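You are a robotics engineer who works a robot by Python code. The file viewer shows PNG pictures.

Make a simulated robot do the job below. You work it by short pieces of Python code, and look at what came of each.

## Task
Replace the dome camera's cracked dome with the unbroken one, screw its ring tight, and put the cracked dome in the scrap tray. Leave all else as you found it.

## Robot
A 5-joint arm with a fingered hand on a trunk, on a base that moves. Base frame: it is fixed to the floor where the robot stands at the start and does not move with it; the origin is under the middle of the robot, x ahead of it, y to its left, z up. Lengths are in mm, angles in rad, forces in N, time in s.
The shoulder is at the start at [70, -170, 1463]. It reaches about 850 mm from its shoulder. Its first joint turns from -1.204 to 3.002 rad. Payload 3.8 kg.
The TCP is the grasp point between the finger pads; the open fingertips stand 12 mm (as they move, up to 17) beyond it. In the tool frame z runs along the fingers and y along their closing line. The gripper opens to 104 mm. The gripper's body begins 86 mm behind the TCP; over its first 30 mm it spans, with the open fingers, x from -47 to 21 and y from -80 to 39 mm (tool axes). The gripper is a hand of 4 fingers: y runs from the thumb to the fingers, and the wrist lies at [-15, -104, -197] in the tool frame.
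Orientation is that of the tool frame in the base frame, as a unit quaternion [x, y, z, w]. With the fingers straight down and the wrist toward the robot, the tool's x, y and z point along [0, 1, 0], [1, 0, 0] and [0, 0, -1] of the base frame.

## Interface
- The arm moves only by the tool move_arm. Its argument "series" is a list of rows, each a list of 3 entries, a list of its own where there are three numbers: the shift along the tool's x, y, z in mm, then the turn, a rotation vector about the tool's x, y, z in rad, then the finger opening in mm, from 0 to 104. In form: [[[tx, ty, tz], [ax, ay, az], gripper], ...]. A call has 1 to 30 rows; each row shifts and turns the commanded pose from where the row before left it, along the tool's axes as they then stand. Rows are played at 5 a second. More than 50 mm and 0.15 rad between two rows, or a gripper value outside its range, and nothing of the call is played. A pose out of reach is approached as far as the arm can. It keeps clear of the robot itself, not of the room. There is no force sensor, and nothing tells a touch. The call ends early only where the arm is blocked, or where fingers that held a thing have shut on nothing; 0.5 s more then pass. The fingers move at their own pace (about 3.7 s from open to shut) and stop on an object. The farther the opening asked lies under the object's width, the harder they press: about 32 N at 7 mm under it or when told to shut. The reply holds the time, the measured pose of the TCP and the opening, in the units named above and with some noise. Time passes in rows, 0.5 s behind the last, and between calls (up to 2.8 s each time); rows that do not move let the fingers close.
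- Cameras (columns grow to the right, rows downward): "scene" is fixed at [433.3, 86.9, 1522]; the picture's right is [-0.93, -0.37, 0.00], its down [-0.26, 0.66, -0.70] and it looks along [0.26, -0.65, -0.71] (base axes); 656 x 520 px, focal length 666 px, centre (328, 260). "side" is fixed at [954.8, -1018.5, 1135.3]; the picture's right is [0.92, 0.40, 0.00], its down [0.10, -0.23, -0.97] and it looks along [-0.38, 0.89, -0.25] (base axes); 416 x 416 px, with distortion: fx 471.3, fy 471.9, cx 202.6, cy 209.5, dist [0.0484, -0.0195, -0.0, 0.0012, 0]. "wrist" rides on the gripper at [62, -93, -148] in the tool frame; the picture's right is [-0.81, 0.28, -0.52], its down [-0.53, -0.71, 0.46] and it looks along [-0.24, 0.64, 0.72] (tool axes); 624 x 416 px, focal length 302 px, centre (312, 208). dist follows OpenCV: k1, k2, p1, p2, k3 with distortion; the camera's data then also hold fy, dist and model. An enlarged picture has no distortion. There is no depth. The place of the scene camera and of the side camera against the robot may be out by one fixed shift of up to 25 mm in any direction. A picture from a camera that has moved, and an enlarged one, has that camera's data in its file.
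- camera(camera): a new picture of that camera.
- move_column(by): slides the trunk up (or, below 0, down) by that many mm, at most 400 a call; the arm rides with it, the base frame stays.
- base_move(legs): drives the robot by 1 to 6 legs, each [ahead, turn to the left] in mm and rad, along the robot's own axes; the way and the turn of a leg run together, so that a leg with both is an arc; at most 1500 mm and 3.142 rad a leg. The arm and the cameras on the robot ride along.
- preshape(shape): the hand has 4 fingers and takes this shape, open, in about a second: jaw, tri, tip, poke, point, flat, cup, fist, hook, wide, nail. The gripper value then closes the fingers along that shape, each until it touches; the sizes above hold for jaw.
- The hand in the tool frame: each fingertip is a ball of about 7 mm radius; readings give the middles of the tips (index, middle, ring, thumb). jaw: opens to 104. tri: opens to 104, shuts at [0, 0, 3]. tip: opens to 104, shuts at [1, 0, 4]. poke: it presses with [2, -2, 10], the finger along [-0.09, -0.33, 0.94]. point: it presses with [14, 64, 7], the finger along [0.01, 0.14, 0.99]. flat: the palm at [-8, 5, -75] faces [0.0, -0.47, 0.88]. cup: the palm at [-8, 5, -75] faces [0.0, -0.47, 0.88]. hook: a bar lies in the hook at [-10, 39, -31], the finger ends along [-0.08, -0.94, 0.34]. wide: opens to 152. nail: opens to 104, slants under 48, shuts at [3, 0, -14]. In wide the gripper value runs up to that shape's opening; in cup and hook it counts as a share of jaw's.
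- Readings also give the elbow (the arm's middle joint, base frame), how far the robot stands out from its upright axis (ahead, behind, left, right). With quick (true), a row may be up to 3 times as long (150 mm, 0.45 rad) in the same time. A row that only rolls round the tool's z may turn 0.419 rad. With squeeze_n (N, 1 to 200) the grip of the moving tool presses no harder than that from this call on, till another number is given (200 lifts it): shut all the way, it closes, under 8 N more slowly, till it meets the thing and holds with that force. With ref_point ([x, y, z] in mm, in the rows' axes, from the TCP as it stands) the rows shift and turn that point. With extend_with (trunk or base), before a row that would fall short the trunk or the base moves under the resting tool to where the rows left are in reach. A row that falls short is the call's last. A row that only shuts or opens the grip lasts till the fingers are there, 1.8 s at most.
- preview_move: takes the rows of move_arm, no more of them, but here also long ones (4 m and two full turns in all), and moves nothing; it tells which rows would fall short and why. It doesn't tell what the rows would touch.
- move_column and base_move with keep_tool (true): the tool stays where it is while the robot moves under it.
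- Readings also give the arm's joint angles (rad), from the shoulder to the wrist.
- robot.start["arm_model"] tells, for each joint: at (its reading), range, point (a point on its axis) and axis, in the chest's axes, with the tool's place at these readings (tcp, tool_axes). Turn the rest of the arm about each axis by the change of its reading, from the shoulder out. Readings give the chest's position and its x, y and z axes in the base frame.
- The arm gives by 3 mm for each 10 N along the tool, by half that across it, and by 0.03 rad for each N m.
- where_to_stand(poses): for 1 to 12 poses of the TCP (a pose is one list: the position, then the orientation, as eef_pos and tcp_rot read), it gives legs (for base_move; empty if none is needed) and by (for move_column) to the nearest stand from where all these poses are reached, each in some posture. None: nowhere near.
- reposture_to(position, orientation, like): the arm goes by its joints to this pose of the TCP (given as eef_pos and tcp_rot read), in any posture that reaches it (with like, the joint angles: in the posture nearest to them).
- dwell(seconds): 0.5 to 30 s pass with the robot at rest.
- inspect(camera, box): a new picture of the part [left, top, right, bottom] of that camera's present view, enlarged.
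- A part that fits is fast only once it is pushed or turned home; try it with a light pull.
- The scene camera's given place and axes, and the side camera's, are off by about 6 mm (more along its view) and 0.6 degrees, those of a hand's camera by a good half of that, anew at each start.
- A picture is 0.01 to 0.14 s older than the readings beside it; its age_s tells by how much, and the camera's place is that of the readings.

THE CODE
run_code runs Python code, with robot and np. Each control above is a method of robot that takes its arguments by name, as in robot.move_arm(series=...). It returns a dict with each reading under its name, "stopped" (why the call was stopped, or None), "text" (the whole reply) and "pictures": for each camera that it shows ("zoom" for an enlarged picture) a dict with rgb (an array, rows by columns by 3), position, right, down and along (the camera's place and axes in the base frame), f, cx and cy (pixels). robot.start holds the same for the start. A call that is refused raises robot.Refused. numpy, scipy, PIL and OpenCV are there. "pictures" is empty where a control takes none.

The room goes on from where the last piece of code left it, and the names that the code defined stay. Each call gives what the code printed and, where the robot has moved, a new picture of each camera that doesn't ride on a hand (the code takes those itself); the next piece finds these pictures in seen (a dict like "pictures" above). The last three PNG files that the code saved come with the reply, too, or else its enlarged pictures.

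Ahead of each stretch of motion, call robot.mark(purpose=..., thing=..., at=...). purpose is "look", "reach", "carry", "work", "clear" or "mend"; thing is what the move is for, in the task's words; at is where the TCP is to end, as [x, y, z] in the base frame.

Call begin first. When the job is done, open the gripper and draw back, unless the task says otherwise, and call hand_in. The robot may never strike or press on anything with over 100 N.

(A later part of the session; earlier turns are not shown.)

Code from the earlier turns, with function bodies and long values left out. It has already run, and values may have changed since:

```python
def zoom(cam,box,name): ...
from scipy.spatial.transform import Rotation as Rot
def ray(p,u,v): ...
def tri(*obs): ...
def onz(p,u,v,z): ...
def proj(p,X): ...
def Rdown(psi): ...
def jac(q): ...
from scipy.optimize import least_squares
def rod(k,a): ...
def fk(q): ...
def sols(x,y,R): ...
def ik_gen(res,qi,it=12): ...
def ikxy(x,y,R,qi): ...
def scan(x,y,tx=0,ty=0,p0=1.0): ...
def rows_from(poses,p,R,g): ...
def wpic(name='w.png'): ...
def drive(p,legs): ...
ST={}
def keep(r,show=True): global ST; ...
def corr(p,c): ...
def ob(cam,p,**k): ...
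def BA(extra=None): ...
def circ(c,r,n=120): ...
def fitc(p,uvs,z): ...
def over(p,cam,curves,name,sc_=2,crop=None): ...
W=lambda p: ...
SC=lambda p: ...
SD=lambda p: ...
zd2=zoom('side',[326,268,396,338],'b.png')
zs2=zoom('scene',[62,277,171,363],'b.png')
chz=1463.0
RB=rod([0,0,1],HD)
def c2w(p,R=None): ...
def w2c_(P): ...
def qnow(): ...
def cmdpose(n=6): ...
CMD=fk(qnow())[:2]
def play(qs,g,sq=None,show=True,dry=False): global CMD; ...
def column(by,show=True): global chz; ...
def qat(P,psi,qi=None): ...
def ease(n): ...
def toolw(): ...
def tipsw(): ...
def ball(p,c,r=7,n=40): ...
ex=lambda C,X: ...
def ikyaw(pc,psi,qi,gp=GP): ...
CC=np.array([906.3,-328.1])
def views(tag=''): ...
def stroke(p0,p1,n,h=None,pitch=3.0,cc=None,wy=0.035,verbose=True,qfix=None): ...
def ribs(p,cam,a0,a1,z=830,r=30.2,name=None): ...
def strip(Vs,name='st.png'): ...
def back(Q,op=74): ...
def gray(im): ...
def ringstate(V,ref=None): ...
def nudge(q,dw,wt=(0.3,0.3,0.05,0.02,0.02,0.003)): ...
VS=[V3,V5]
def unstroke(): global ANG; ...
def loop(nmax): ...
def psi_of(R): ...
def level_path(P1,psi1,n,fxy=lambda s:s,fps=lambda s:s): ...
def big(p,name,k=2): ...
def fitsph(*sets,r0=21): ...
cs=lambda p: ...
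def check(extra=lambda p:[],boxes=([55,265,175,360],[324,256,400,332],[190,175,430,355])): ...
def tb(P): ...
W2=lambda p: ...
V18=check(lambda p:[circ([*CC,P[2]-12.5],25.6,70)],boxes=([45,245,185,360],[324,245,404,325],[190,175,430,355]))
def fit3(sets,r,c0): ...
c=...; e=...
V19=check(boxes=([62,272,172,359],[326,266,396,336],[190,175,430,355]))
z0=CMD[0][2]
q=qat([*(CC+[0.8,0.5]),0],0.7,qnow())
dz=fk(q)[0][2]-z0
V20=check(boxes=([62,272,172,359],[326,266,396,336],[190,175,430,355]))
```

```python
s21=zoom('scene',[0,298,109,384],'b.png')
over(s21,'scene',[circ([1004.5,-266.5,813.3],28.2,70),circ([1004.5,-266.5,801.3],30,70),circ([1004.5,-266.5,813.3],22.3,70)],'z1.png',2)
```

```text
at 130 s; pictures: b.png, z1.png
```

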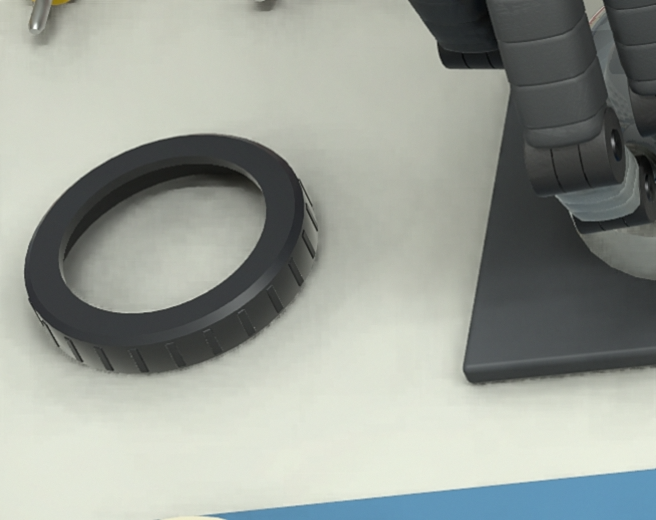

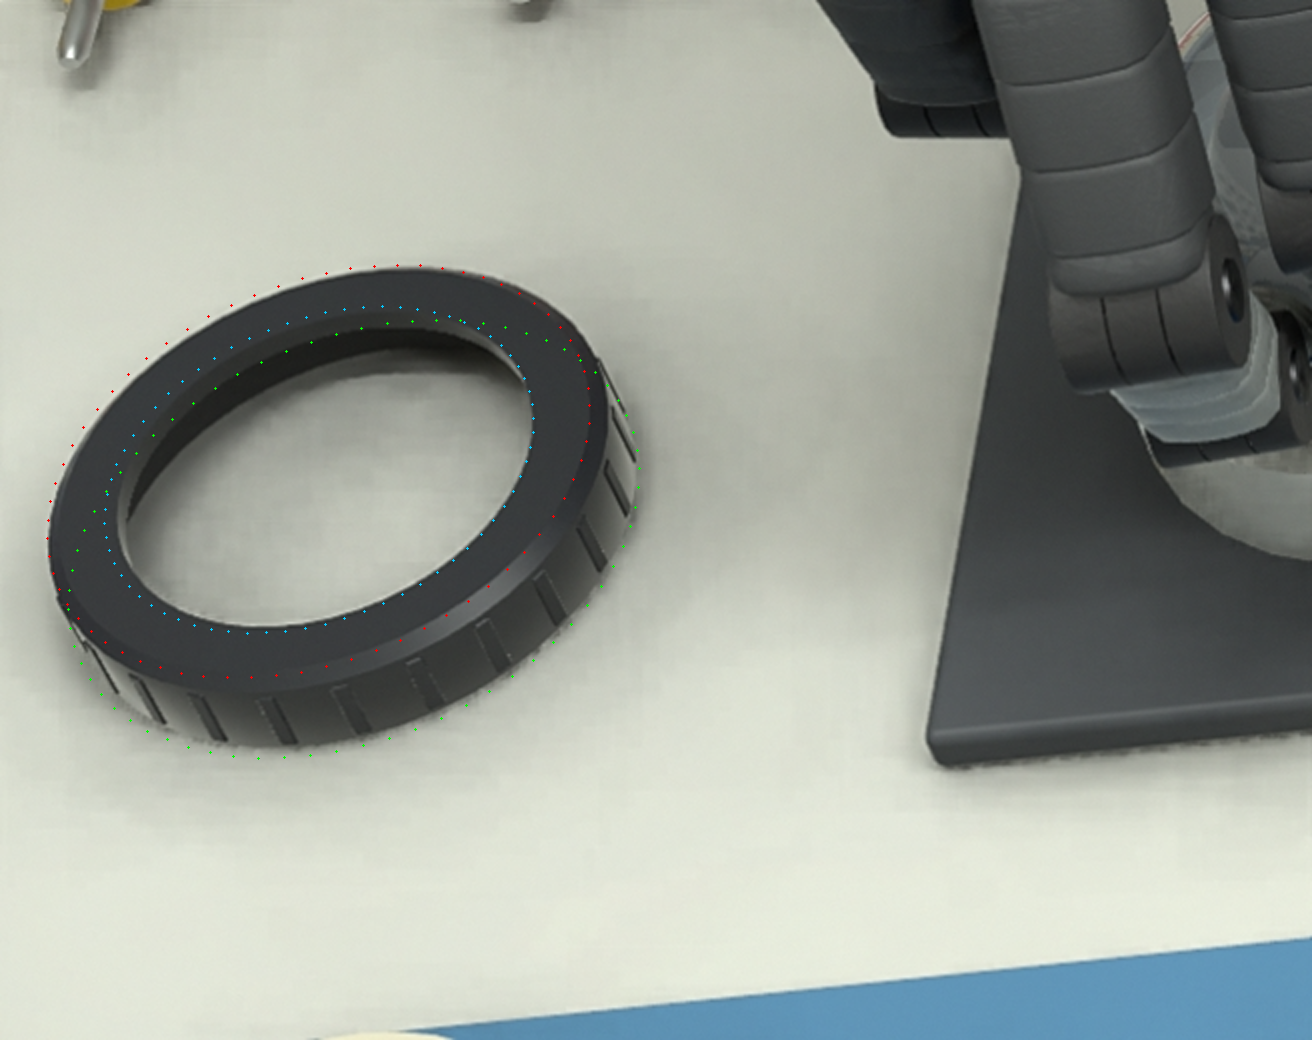

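```python
robot.mark(purpose='clear',thing="unbroken dome",at=[906,-328,844])
r=play([CMD],76)
CMD=fk(qnow())[:2]
robot.mark(purpose='reach',thing="dome camera's ring",at=[1004,-266,812])
Q=level_path([1004.0,-266.3],0.7,6)
r=play(Q,76)
zt=np.mean([toolw()[0][2],ST['eef_pos'][2],c2w(CMD[0])[2]])
r=column(811.8-zt)
s22=zoom('scene',[0,270,160,390],'b.png');d22=zoom('side',[326,255,416,345],'b.png');w22=zoom('wrist',[190,175,430,355],'b.png')
big(s22,'z1.png',1.5);big(d22,'z2.png');big(w22,'z3.png',1.3)
```

```text
{'time': 131.2, 'stopped': None, 'eef_pos': [906.3, -328.7, 843.5], 'tcp_rot': [-0.261, 0.965, 0.002, 0.0], 'grip_width': 76.2, 'fingertips': [[8.8, 44.4, 4.4], [-8.0, 45.2, 3.5], [-24.6, -6.4, -56.2], [0.5, -46.1, 3.3]], 'joint angles': [-0.962, 1.758, 0.0, 2.365, 0.0, -0.387, 1.185], 'robot x, y, heading': [609.5, -587.9, 1.399], 'chest position': [611.4, -591.3, 1228.4]}
  lag [-1.572 -0.716  0.588] [ 0.005  0.001 -0.001] grip 76.2 stopped None
{'time': 132.9, 'stopped': None, 'eef_pos': [1004.5, -267.5, 839.5], 'tcp_rot': [-0.261, 0.965, -0.002, 0.0], 'grip_width': 76.2, 'fingertips': [[8.8, 44.4, 4.4], [-8.0, 45.2, 3.5], [-24.5, -7.2, -54.6], [0.5, -46.1, 3.3]], 'joint angles': [-0.915, 1.885, 0.0, 1.977, 0.0, 0.01, 1.321], 'robot x, y, heading': [609.5, -587.9, 1.399], 'chest position': [611.4, -591.3, 1228.5]}
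  lag [ 1.601 -0.035 -0.659] [-0.004 -0.002 -0.002] grip 76.2 stopped None
{'time': 133.8, 'stopped': None, 'eef_pos': [1005.5, -266.5, 811.4], 'tcp_rot': [-0.261, 0.965, -0.001, 0.0], 'grip_width': 75.8, 'fingertips': [[8.8, 44.4, 4.4], [-8.0, 45.2, 3.5], [-24.5, -7.2, -54.6], [0.5, -46.1, 3.3]], 'joint angles': [-0.913, 1.885, 0.0, 1.977, 0.0, 0.01, 1.321], 'robot x, y, heading': [609.5, -587.9, 1.399], 'chest position': [610.5, -590.5, 1200.9]}
  chz 1200.3693400074915 1200.9 [-653.0, 287.0] tcp [1005.733 -265.57   812.274] None
at 134 s; pictures: scene, side, z1.png, z2.png, z3.png
```

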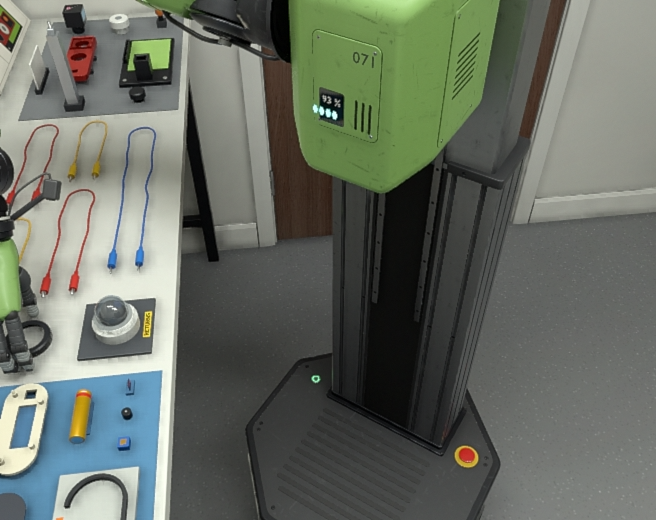

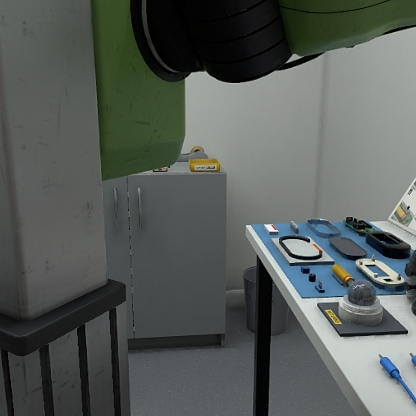

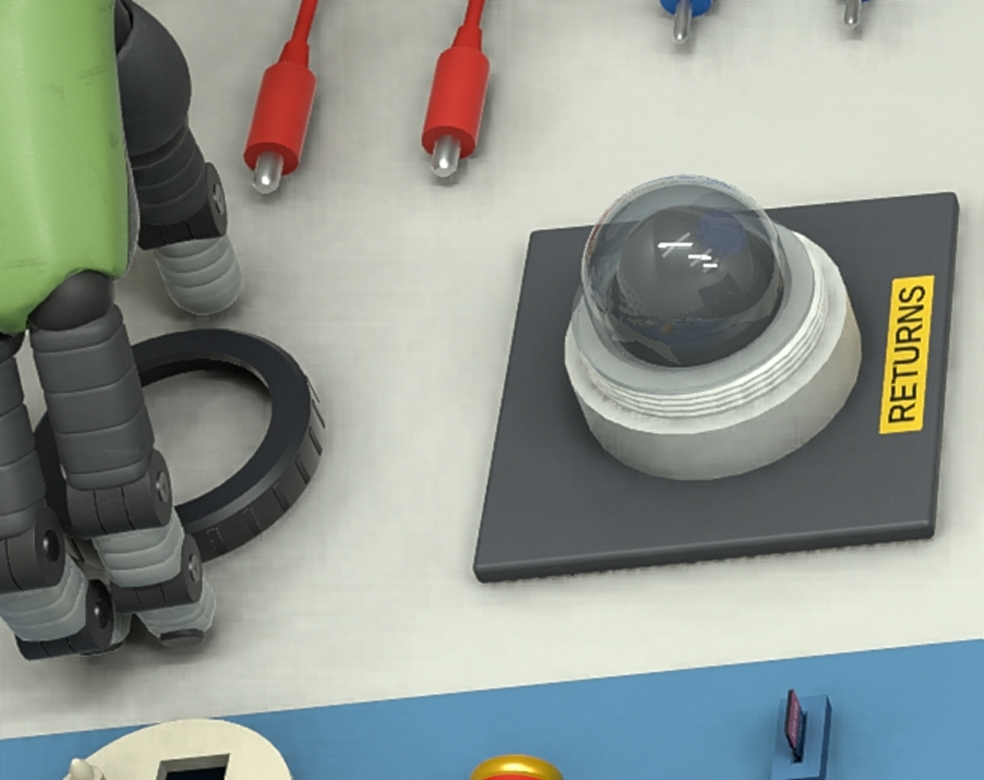

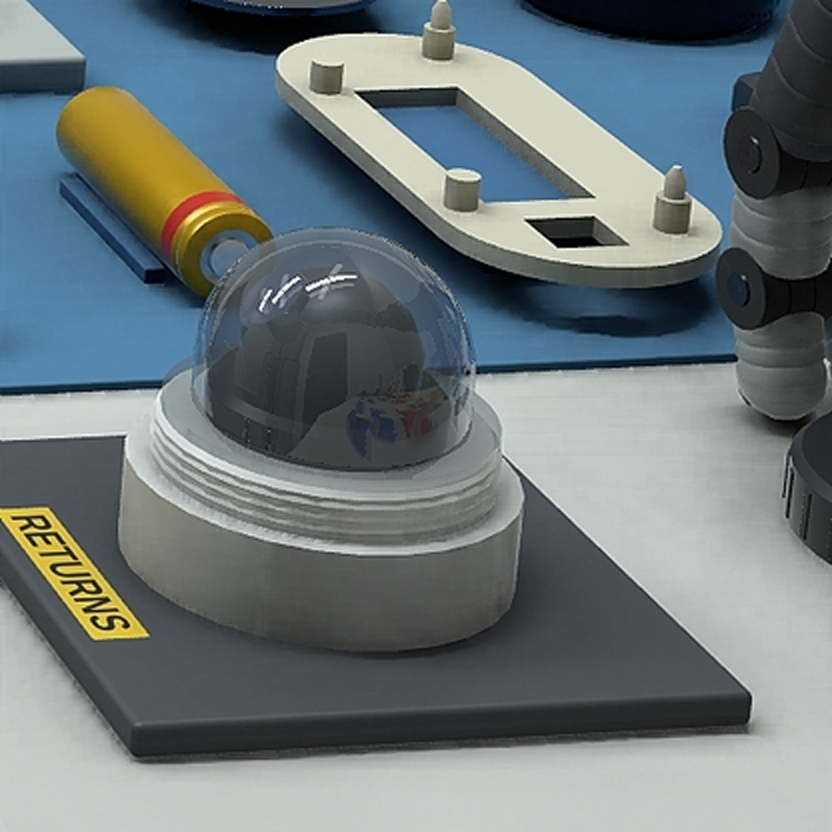

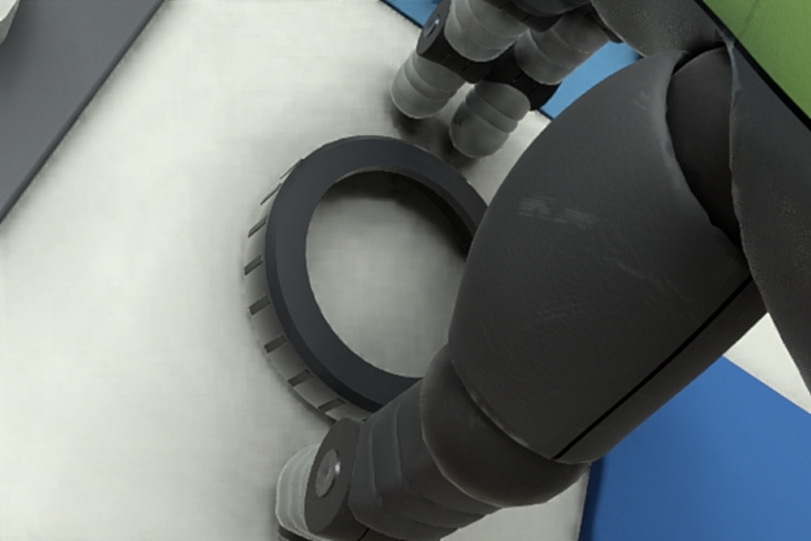

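```python
robot.mark(purpose='carry',thing="dome camera's ring",at=[906,-328,840])
r=play([CMD],50,sq=18)
w23=zoom('wrist',[190,175,430,355],'z1.png')
r=column(70)
w24=zoom('wrist',[190,175,430,355],'z2.png');s24=zoom('scene',[0,260,130,365],'z3.png')
```

```text
{'time': 135.1, 'stopped': None, 'eef_pos': [1005.7, -266.5, 811.3], 'tcp_rot': [-0.261, 0.965, -0.002, 0.001], 'grip_width': 50.8, 'fingertips': [[9.8, 31.9, 4.2], [-8.8, 32.2, 3.4], [-24.4, -6.7, -60.3], [0.4, -35.1, 3.4]], 'joint angles': [-0.913, 1.885, 0.0, 1.977, 0.0, 0.01, 1.321], 'robot x, y, heading': [609.5, -587.9, 1.399], 'chest position': [610.6, -590.4, 1200.9]}
  lag [ 1.733  0.73  -0.026] [-0.002 -0.003 -0.002] grip 50.8 stopped None
{'time': 136.5, 'stopped': None, 'eef_pos': [1004.3, -267.7, 881.6], 'tcp_rot': [-0.261, 0.965, -0.002, 0.001], 'grip_width': 51.8, 'fingertips': [[9.8, 31.9, 4.2], [-8.8, 32.2, 3.4], [-24.4, -3.6, -66.2], [-0.1, -35.6, 3.0]], 'joint angles': [-0.916, 1.883, 0.0, 1.977, 0.0, 0.009, 1.319], 'robot x, y, heading': [609.5, -588.0, 1.399], 'chest position': [611.5, -589.6, 1271.1]}
  chz 1270.3693400074915 1271.1 [-723.0, 217.0] tcp [1005.795 -266.893  881.069] None
at 137 s; pictures: scene, side, z1.png, z2.png, z3.png
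```

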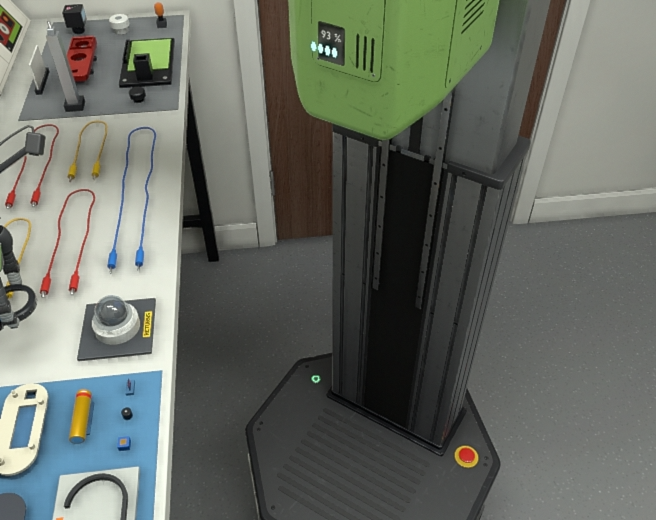

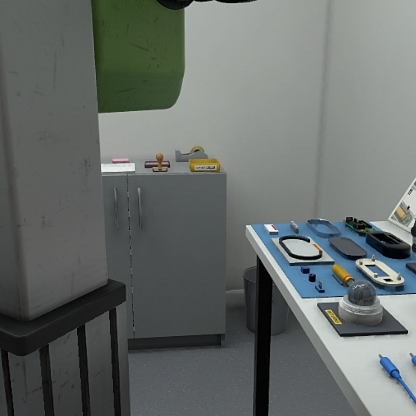

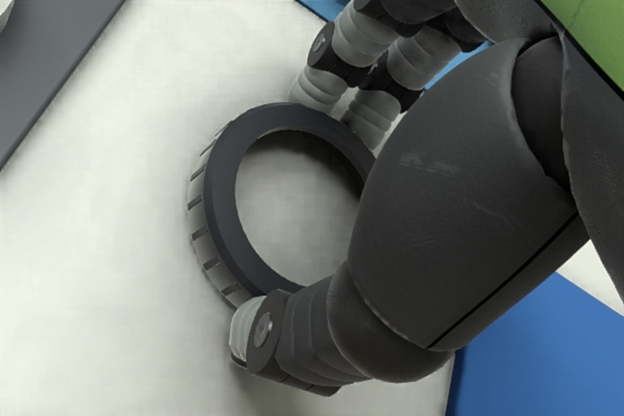

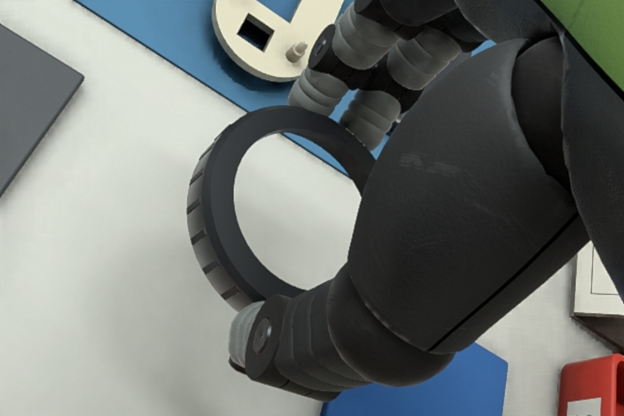

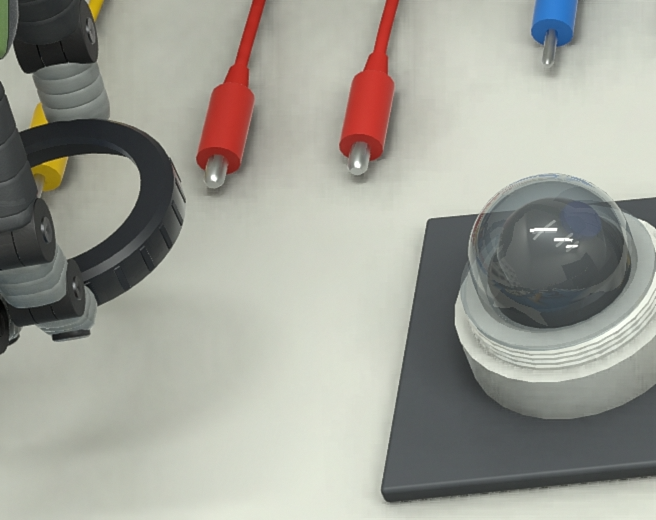

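```python
CMD=fk(qnow())[:2]
robot.mark(purpose='carry',thing="dome camera's ring",at=[906,-328,840])
tgt=np.r_[CC,0]-RB@Rdown(2.0)@[0.3,-0.6,0]
Q=level_path(tgt,2.0,12,fxy=lambda s:1-max(0,1-s)**1.6)
print([tb(c2w(fk(q)[0]))[0] for q in Q])
r=play(Q,50)
P,R=toolw();print(P)
V25=check(boxes=([55,250,175,345],[324,240,404,320],[190,175,430,355]))
cs=[circ([*CC,P[2]],21.7,70),circ([*CC,P[2]-11],30,70)]
over(V25[0],'scene',cs,'z1.png',2);over(V25[1],'side',cs,'z2.png',2.5);over(V25[2],'wrist',cs,'z3.png',1.5)
```

```text
[array([107.,   5., 881.]), array([ 96.,   5., 880.]), array([ 82.,   4., 880.]), array([ 67.,   3., 881.]), array([ 52.,   3., 882.]), array([ 38.,   2., 885.]), array([ 26.,   2., 887.]), array([ 16.,   1., 889.]), array([  8.,   1., 891.]), array([  3.,   1., 892.]), array([  0.,   0., 892.]), array([ -1.,   0., 891.])]
{'time': 139.3, 'stopped': None, 'eef_pos': [906.8, -327.6, 891.4], 'tcp_rot': [0.795, -0.607, -0.002, 0.0], 'grip_width': 51.8, 'fingertips': [[9.8, 31.9, 4.2], [-8.8, 32.2, 3.4], [-24.4, -3.6, -66.2], [-0.1, -35.6, 3.0]], 'joint angles': [-1.089, 2.395, 0.0, 2.016, 0.0, 0.496, 0.541], 'robot x, y, heading': [609.5, -587.9, 1.399], 'chest position': [611.0, -590.1, 1269.3]}
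  lag [0.581 1.236 0.91 ] [0.003 0.004 0.008] grip 51.8 stopped None
[ 906.224 -326.727  892.22 ]
at 139 s; pictures: scene, side, z1.png, z2.png, z3.png
```

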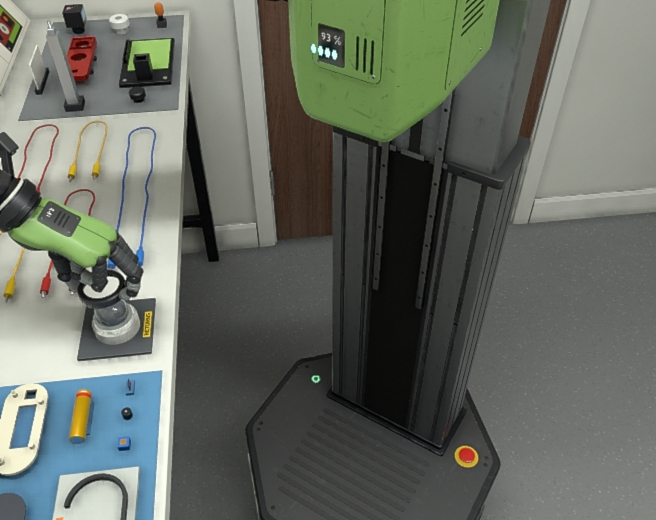

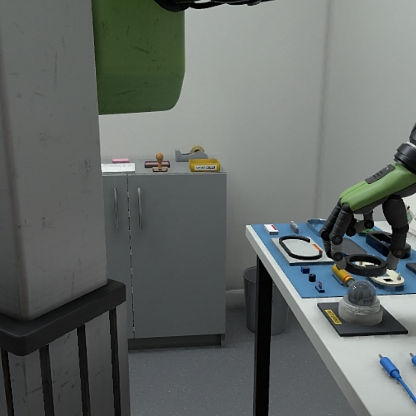

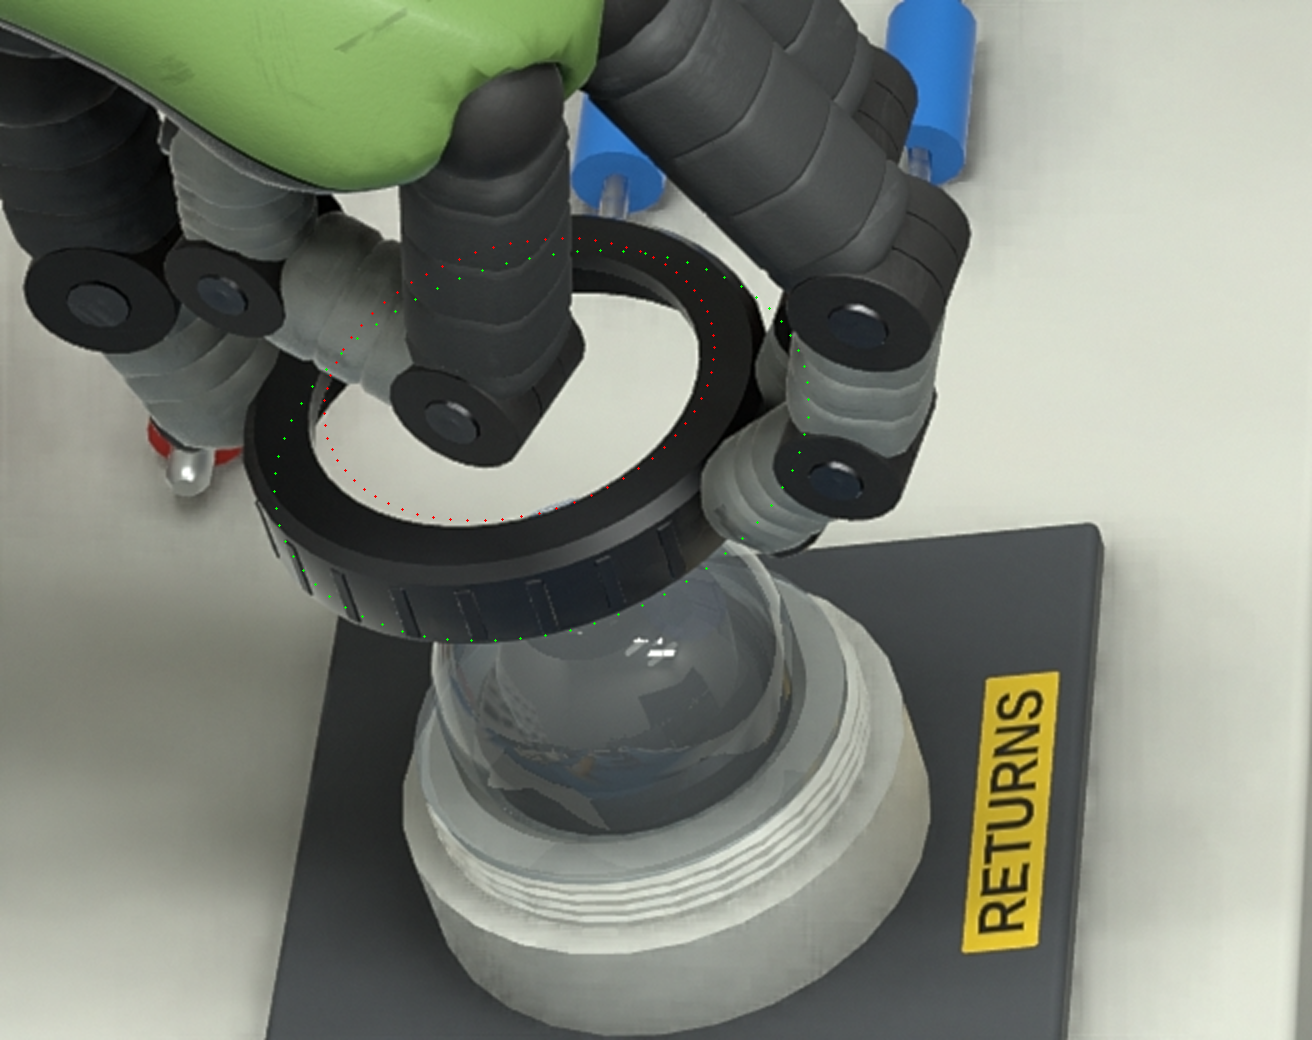

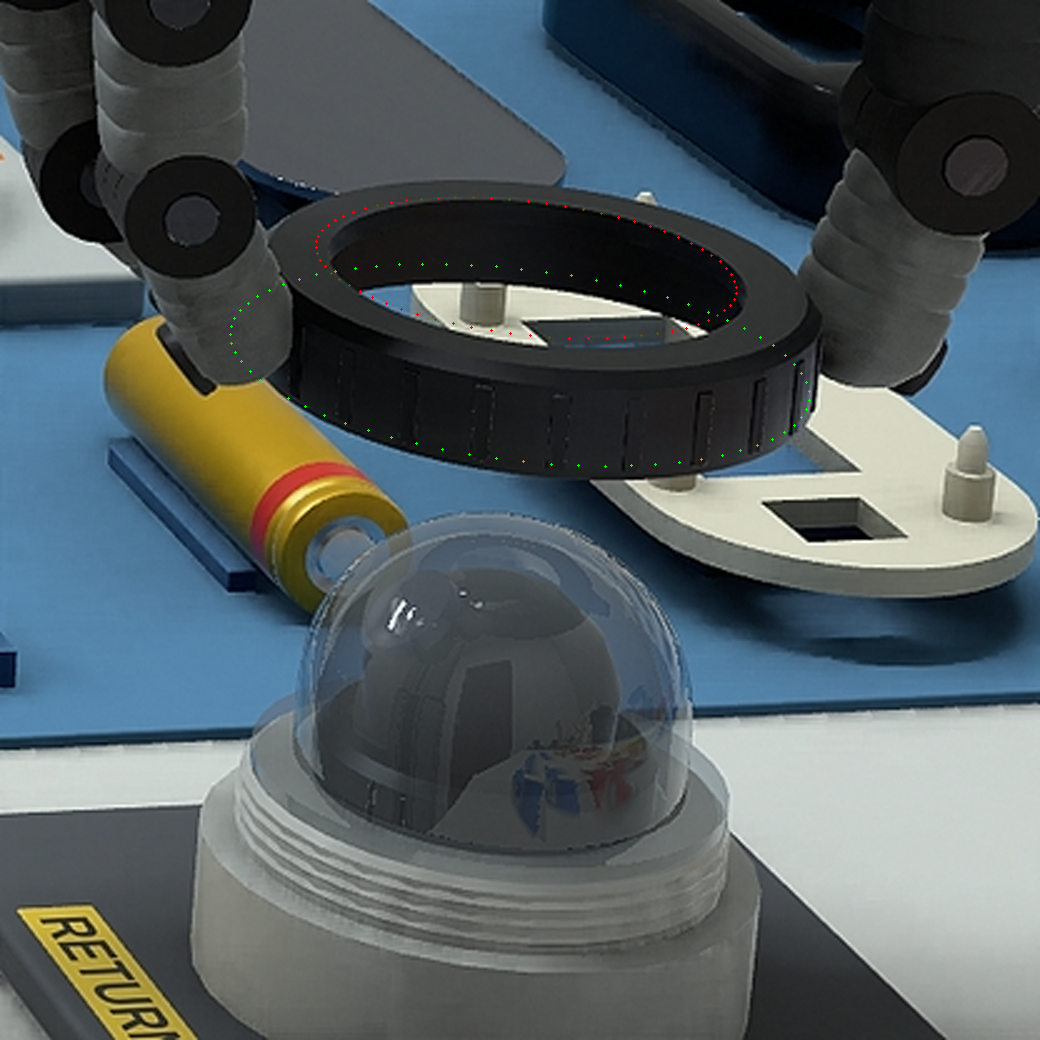

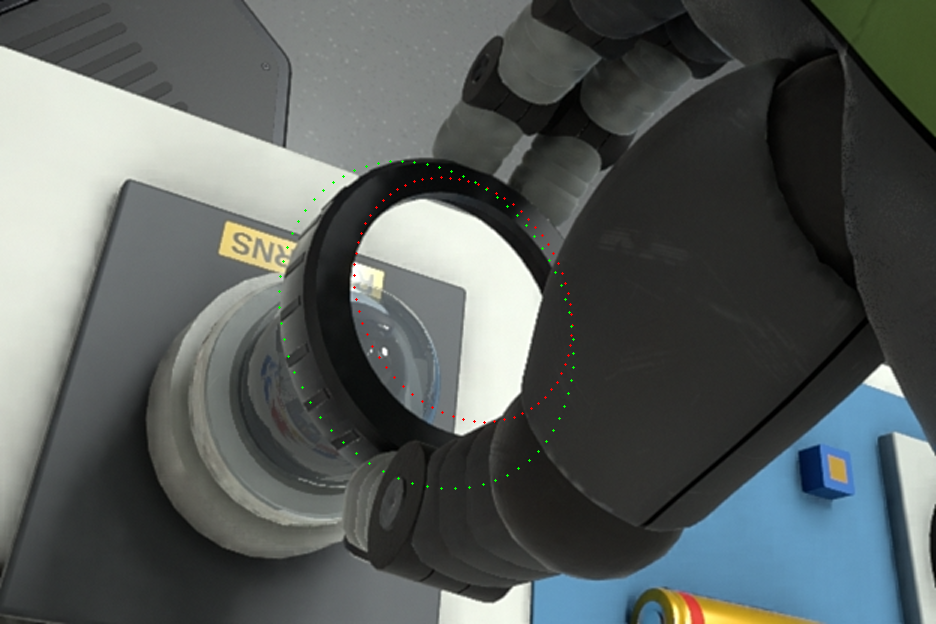

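```python
def fit5(sets,c0,r0=21.5):
    def f(v):
        n=np.array([v[3],v[4],1.]);o=[]
        for p,uv in sets:
            for u,w in uv:
                a,d=ray(p,u,w);X=a+d*((v[:3]-a)@n)/(d@n);e=X-v[:3];X2=v[:3]+e/np.linalg.norm(e)*v[5]
                t=np.cross(n,e);m=np.cross(t,d);m/=np.linalg.norm(m);o.append((X-X2)@m)
        return o
    s=least_squares(f,[*c0,0,0,r0]);return s.x,np.abs(s.fun).max()
A_=(SC(V25[0]),np.array([(310,425),(325,475),(380,513),(460,526),(560,508),(640,465),(690,400),(700,345),(680,290),(620,252),(580,245),(325,375)])/2)
B_=(SD(V25[1]),np.array([(331,252),(360,217),(440,200),(540,202),(650,229),(725,272),(744,303),(715,335),(620,349),(520,341),(420,317),(355,286)])/2.5)
RF,e=fit5([A_,B_],[*CC,892]);print(RF,e)
P,R=toolw();print(P,R[:,2],ST['eef_pos'])
# same fit on the ring as it sat at the start
R0F,e=fit5([(SC(zs2),np.array([(408,490),(440,555),(520,592),(620,593),(720,555),(790,490),(812,420),(795,362)])/2),(SD(zd2),np.array([(238,345),(280,390),(360,417),(460,428),(560,419),(605,395),(610,370)])/2)],[*CC,836]);print(R0F,e)
QT,hT,D=stroke(2.0,0.62,10,pitch=2.0);print(D)
```

```text
[ 907.525 -327.256  891.341    0.03    -0.005   21.842] 0.47278841984043096
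[ 906.224 -326.727  892.22 ] [-0.004  0.003 -1.   ] [906.8, -327.6, 891.4]
[ 907.018 -327.987  835.073   -0.037    0.005   21.431] 0.25811591339029943
(2.0, 0.62) h -384.6 grip [ 0.066  0.031 -0.     0.029 -0.012 -0.001] 
    min [-0.33  -0.786 -1.093 -0.014 -0.006 -0.   ] max [0.235 1.196 1.677 0.011 0.036 0.   ]
[[ 0.066  0.031 -0.     0.029 -0.012 -0.001]
 [ 0.299 -0.121 -0.322  0.037 -0.017 -0.001]
 [ 0.301 -0.167 -0.378  0.038 -0.018 -0.001]
 [ 0.181 -0.095 -0.22   0.035 -0.013 -0.001]
 [-0.023  0.159  0.209  0.031 -0.005 -0.001]
 [-0.225  0.634  0.923  0.03   0.003 -0.001]
 [-0.254  1.149  1.627  0.035  0.002 -0.001]
 [-0.049  1.227  1.677  0.04  -0.005 -0.001]
 [ 0.123  0.738  0.973  0.038 -0.006 -0.001]
 [ 0.073  0.061  0.042  0.027  0.006 -0.001]
 [-0.264 -0.756 -1.093  0.015  0.024 -0.001]]
at 139 s; pictures: none, as the robot has not moved
```

```python
CMD=fk(qnow())[:2];P,R=toolw();gp=R.T@(RF[:3]-P);print(gp)
Rt=Rdown(2.0)@Rot.from_rotvec([0.022,-0.005,0]).as_matrix()
pt=w2c_([*(CC+[0.2,0.0]),0])-Rt@gp
q,z,e=ikxy(pt[0],pt[1],Rt,qnow());ztop=chz+z+(Rt@gp)[2];print(q,z,ztop)
robot.mark(purpose='carry',thing="dome camera's ring",at=[906,-328,840])
r=play([q],50)
r=column(846.5-ztop)
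V26=check(boxes=([55,275,175,370],[324,266,400,342],[190,175,430,355]))
cs=[circ([*CC,846.5],21.7,70),circ([*CC,835.5],30,70)]
over(V26[0],'scene',cs,'z1.png',2);over(V26[1],'side',cs,'z2.png',2.5);big(V26[2],'z3.png',1.5)
```

```text
[ 0.855 -1.119  0.873]
[-1.094  2.403  2.035  0.449  0.549] -381.6548308392516 887.8622499277793
{'time': 139.9, 'stopped': None, 'eef_pos': [903.5, -329.5, 888.1], 'tcp_rot': [0.791, -0.612, 0.008, -0.008], 'grip_width': 51.8, 'fingertips': [[9.8, 31.9, 4.2], [-8.8, 32.2, 3.4], [-24.4, -3.6, -66.2], [-0.1, -35.6, 3.0]], 'joint angles': [-1.096, 2.407, 0.0, 2.039, 0.0, 0.447, 0.557], 'robot x, y, heading': [609.5, -587.9, 1.399], 'chest position': [610.7, -590.2, 1269.4]}
  lag [-1.34  -1.809 -0.121] [-0.008 -0.002 -0.002] grip 51.8 stopped None
{'time': 141.0, 'stopped': None, 'eef_pos': [902.3, -327.8, 846.6], 'tcp_rot': [0.791, -0.612, 0.008, -0.008], 'grip_width': 51.8, 'fingertips': [[9.8, 31.9, 4.2], [-8.8, 32.2, 3.4], [-24.4, -3.6, -66.2], [-0.1, -35.6, 3.0]], 'joint angles': [-1.094, 2.409, 0.0, 2.04, 0.0, 0.445, 0.559], 'robot x, y, heading': [609.5, -587.9, 1.399], 'chest position': [610.1, -591.7, 1227.7]}
  chz 1229.0070900797123 1227.7 [-681.0, 259.0] tcp [ 903.835 -328.59   847.699] None
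at 141 s; pictures: scene, side, z1.png, z2.png, z3.png
```

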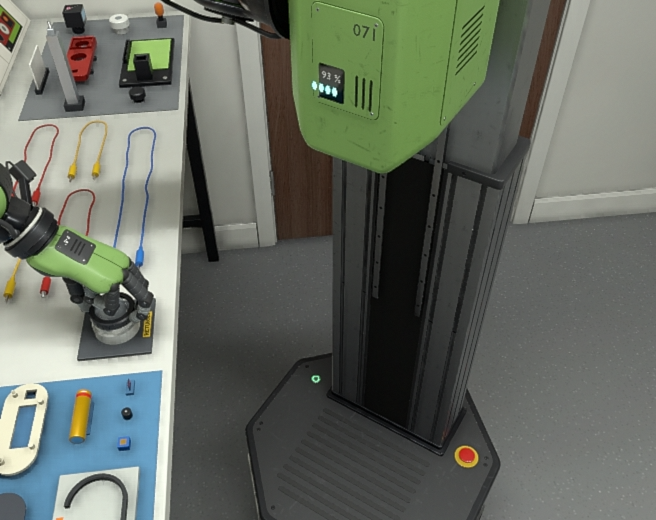

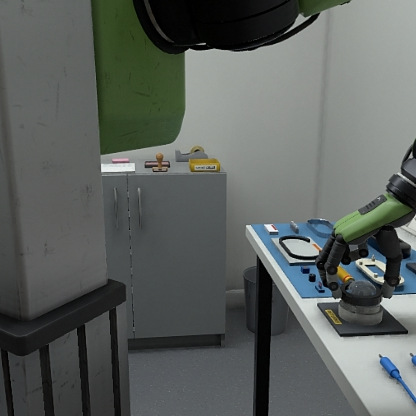

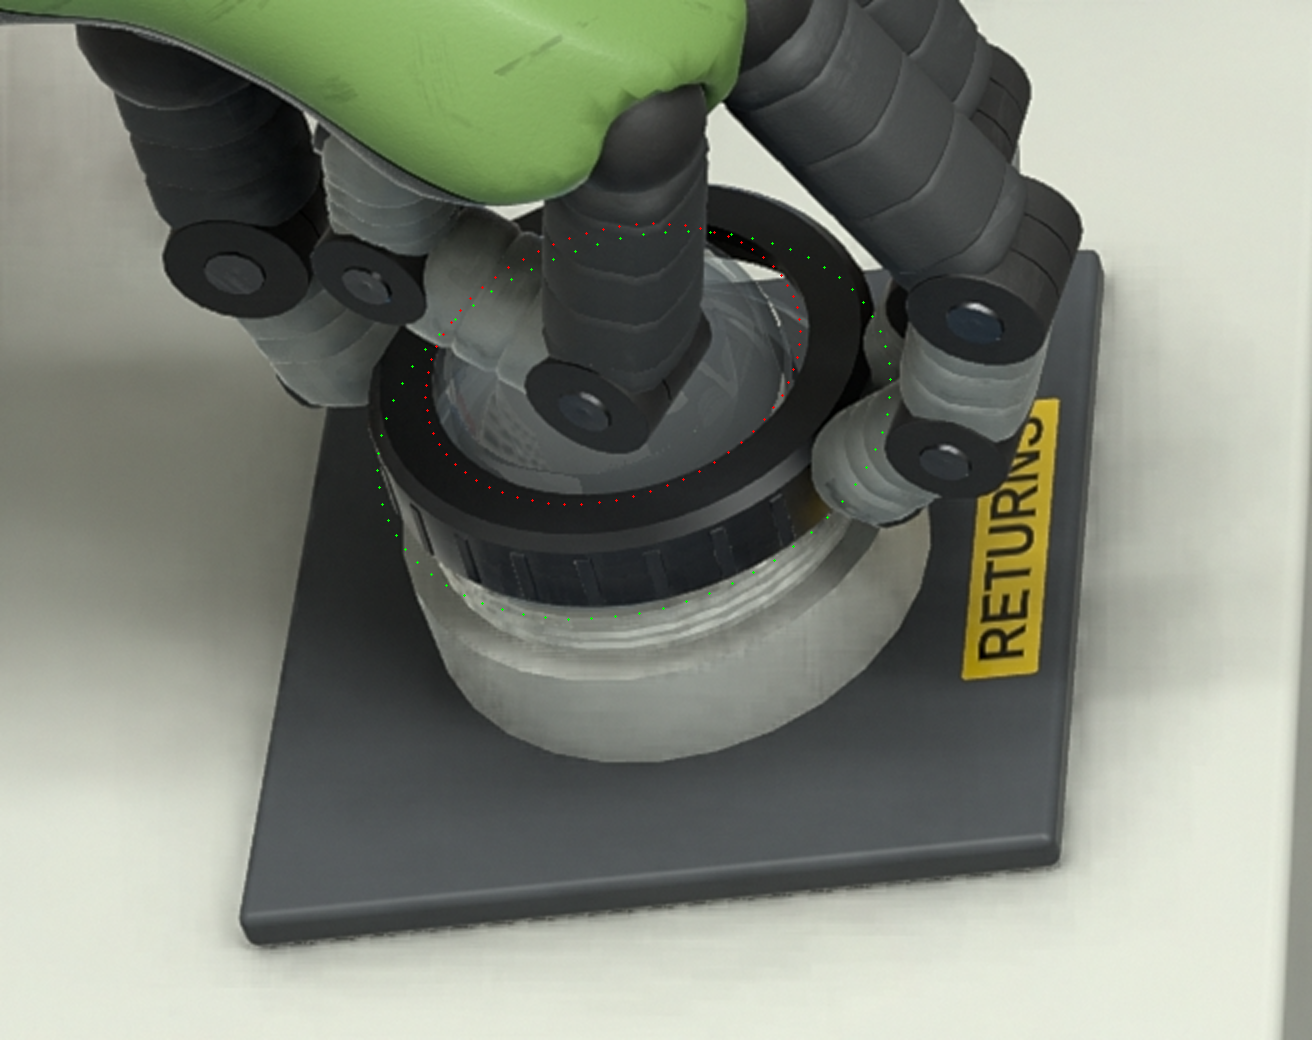

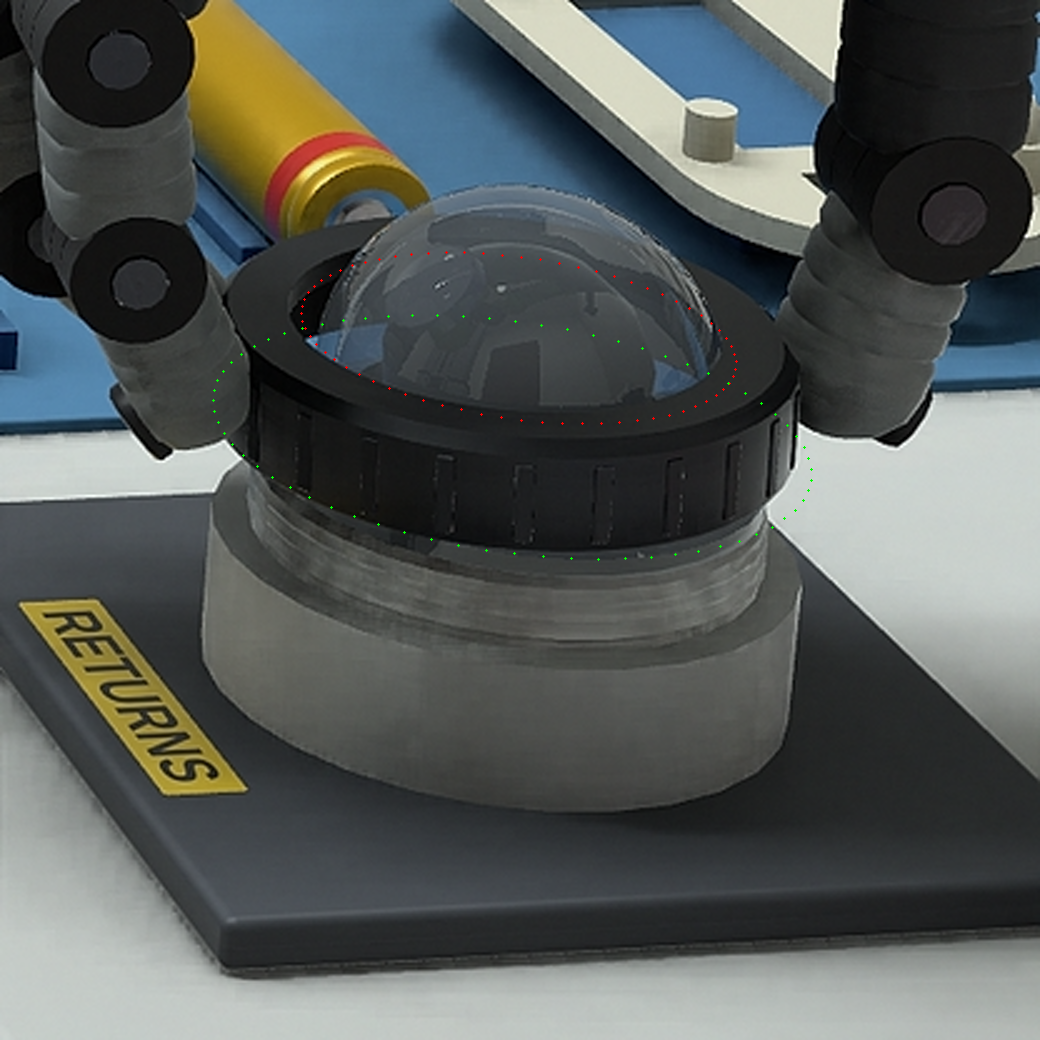

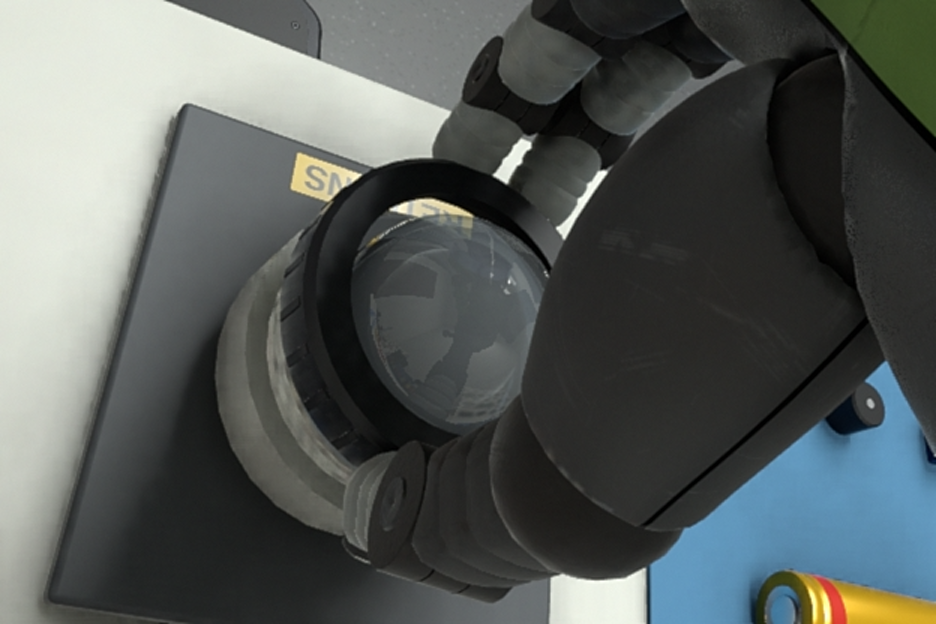

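```python
robot.mark(purpose='carry',thing="dome camera's ring",at=[906,-328,840])
pt=CMD[0]+RB.T@[1.2,0.4,0];z0=CMD[0][2]
q,z,e=ikxy(pt[0],pt[1],CMD[1],qnow());print(z-z0)
r=play([q],50);q_on=q
V27=views();
r=column(839.6-847.6-(z-z0))
V28=views();print(ringstate(V28));strip([VS[-2],V27,V28])
```

```text
-0.6803664626805244
{'time': 141.5, 'stopped': None, 'eef_pos': [905.0, -328.9, 845.1], 'tcp_rot': [0.791, -0.611, 0.007, -0.008], 'grip_width': 51.8, 'fingertips': [[9.8, 31.9, 4.2], [-8.8, 32.2, 3.4], [-24.4, -3.6, -66.2], [-0.1, -35.6, 3.0]], 'joint angles': [-1.1, 2.405, 0.0, 2.033, 0.0, 0.449, 0.555], 'robot x, y, heading': [609.5, -587.9, 1.399], 'chest position': [610.2, -591.6, 1227.7]}
  lag [-0.94  -2.043 -0.84 ] [-0.008 -0.003 -0.004] grip 51.8 stopped None
{'time': 142.3, 'stopped': None, 'eef_pos': [905.8, -328.3, 838.6], 'tcp_rot': [0.792, -0.61, 0.007, -0.008], 'grip_width': 52.2, 'fingertips': [[9.0, 31.1, 4.5], [-8.6, 31.8, 3.2], [-24.4, -3.6, -66.2], [-0.3, -37.3, 3.6]], 'joint angles': [-1.096, 2.405, 0.0, 2.032, 0.0, 0.454, 0.555], 'robot x, y, heading': [609.5, -587.9, 1.399], 'chest position': [609.9, -590.0, 1221.5]}
  chz 1221.6874565423927 1221.5 [-674.0, 266.0] tcp [ 905.397 -328.129  839.832] None
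[('side', 'deg', -5.25, 'up', 4.5, 0.7), ('scene', 'deg', -5.5, 'up', 4.5, 0.79)]
at 142 s; pictures: scene, side, z2.png, z3.png, st.png
```

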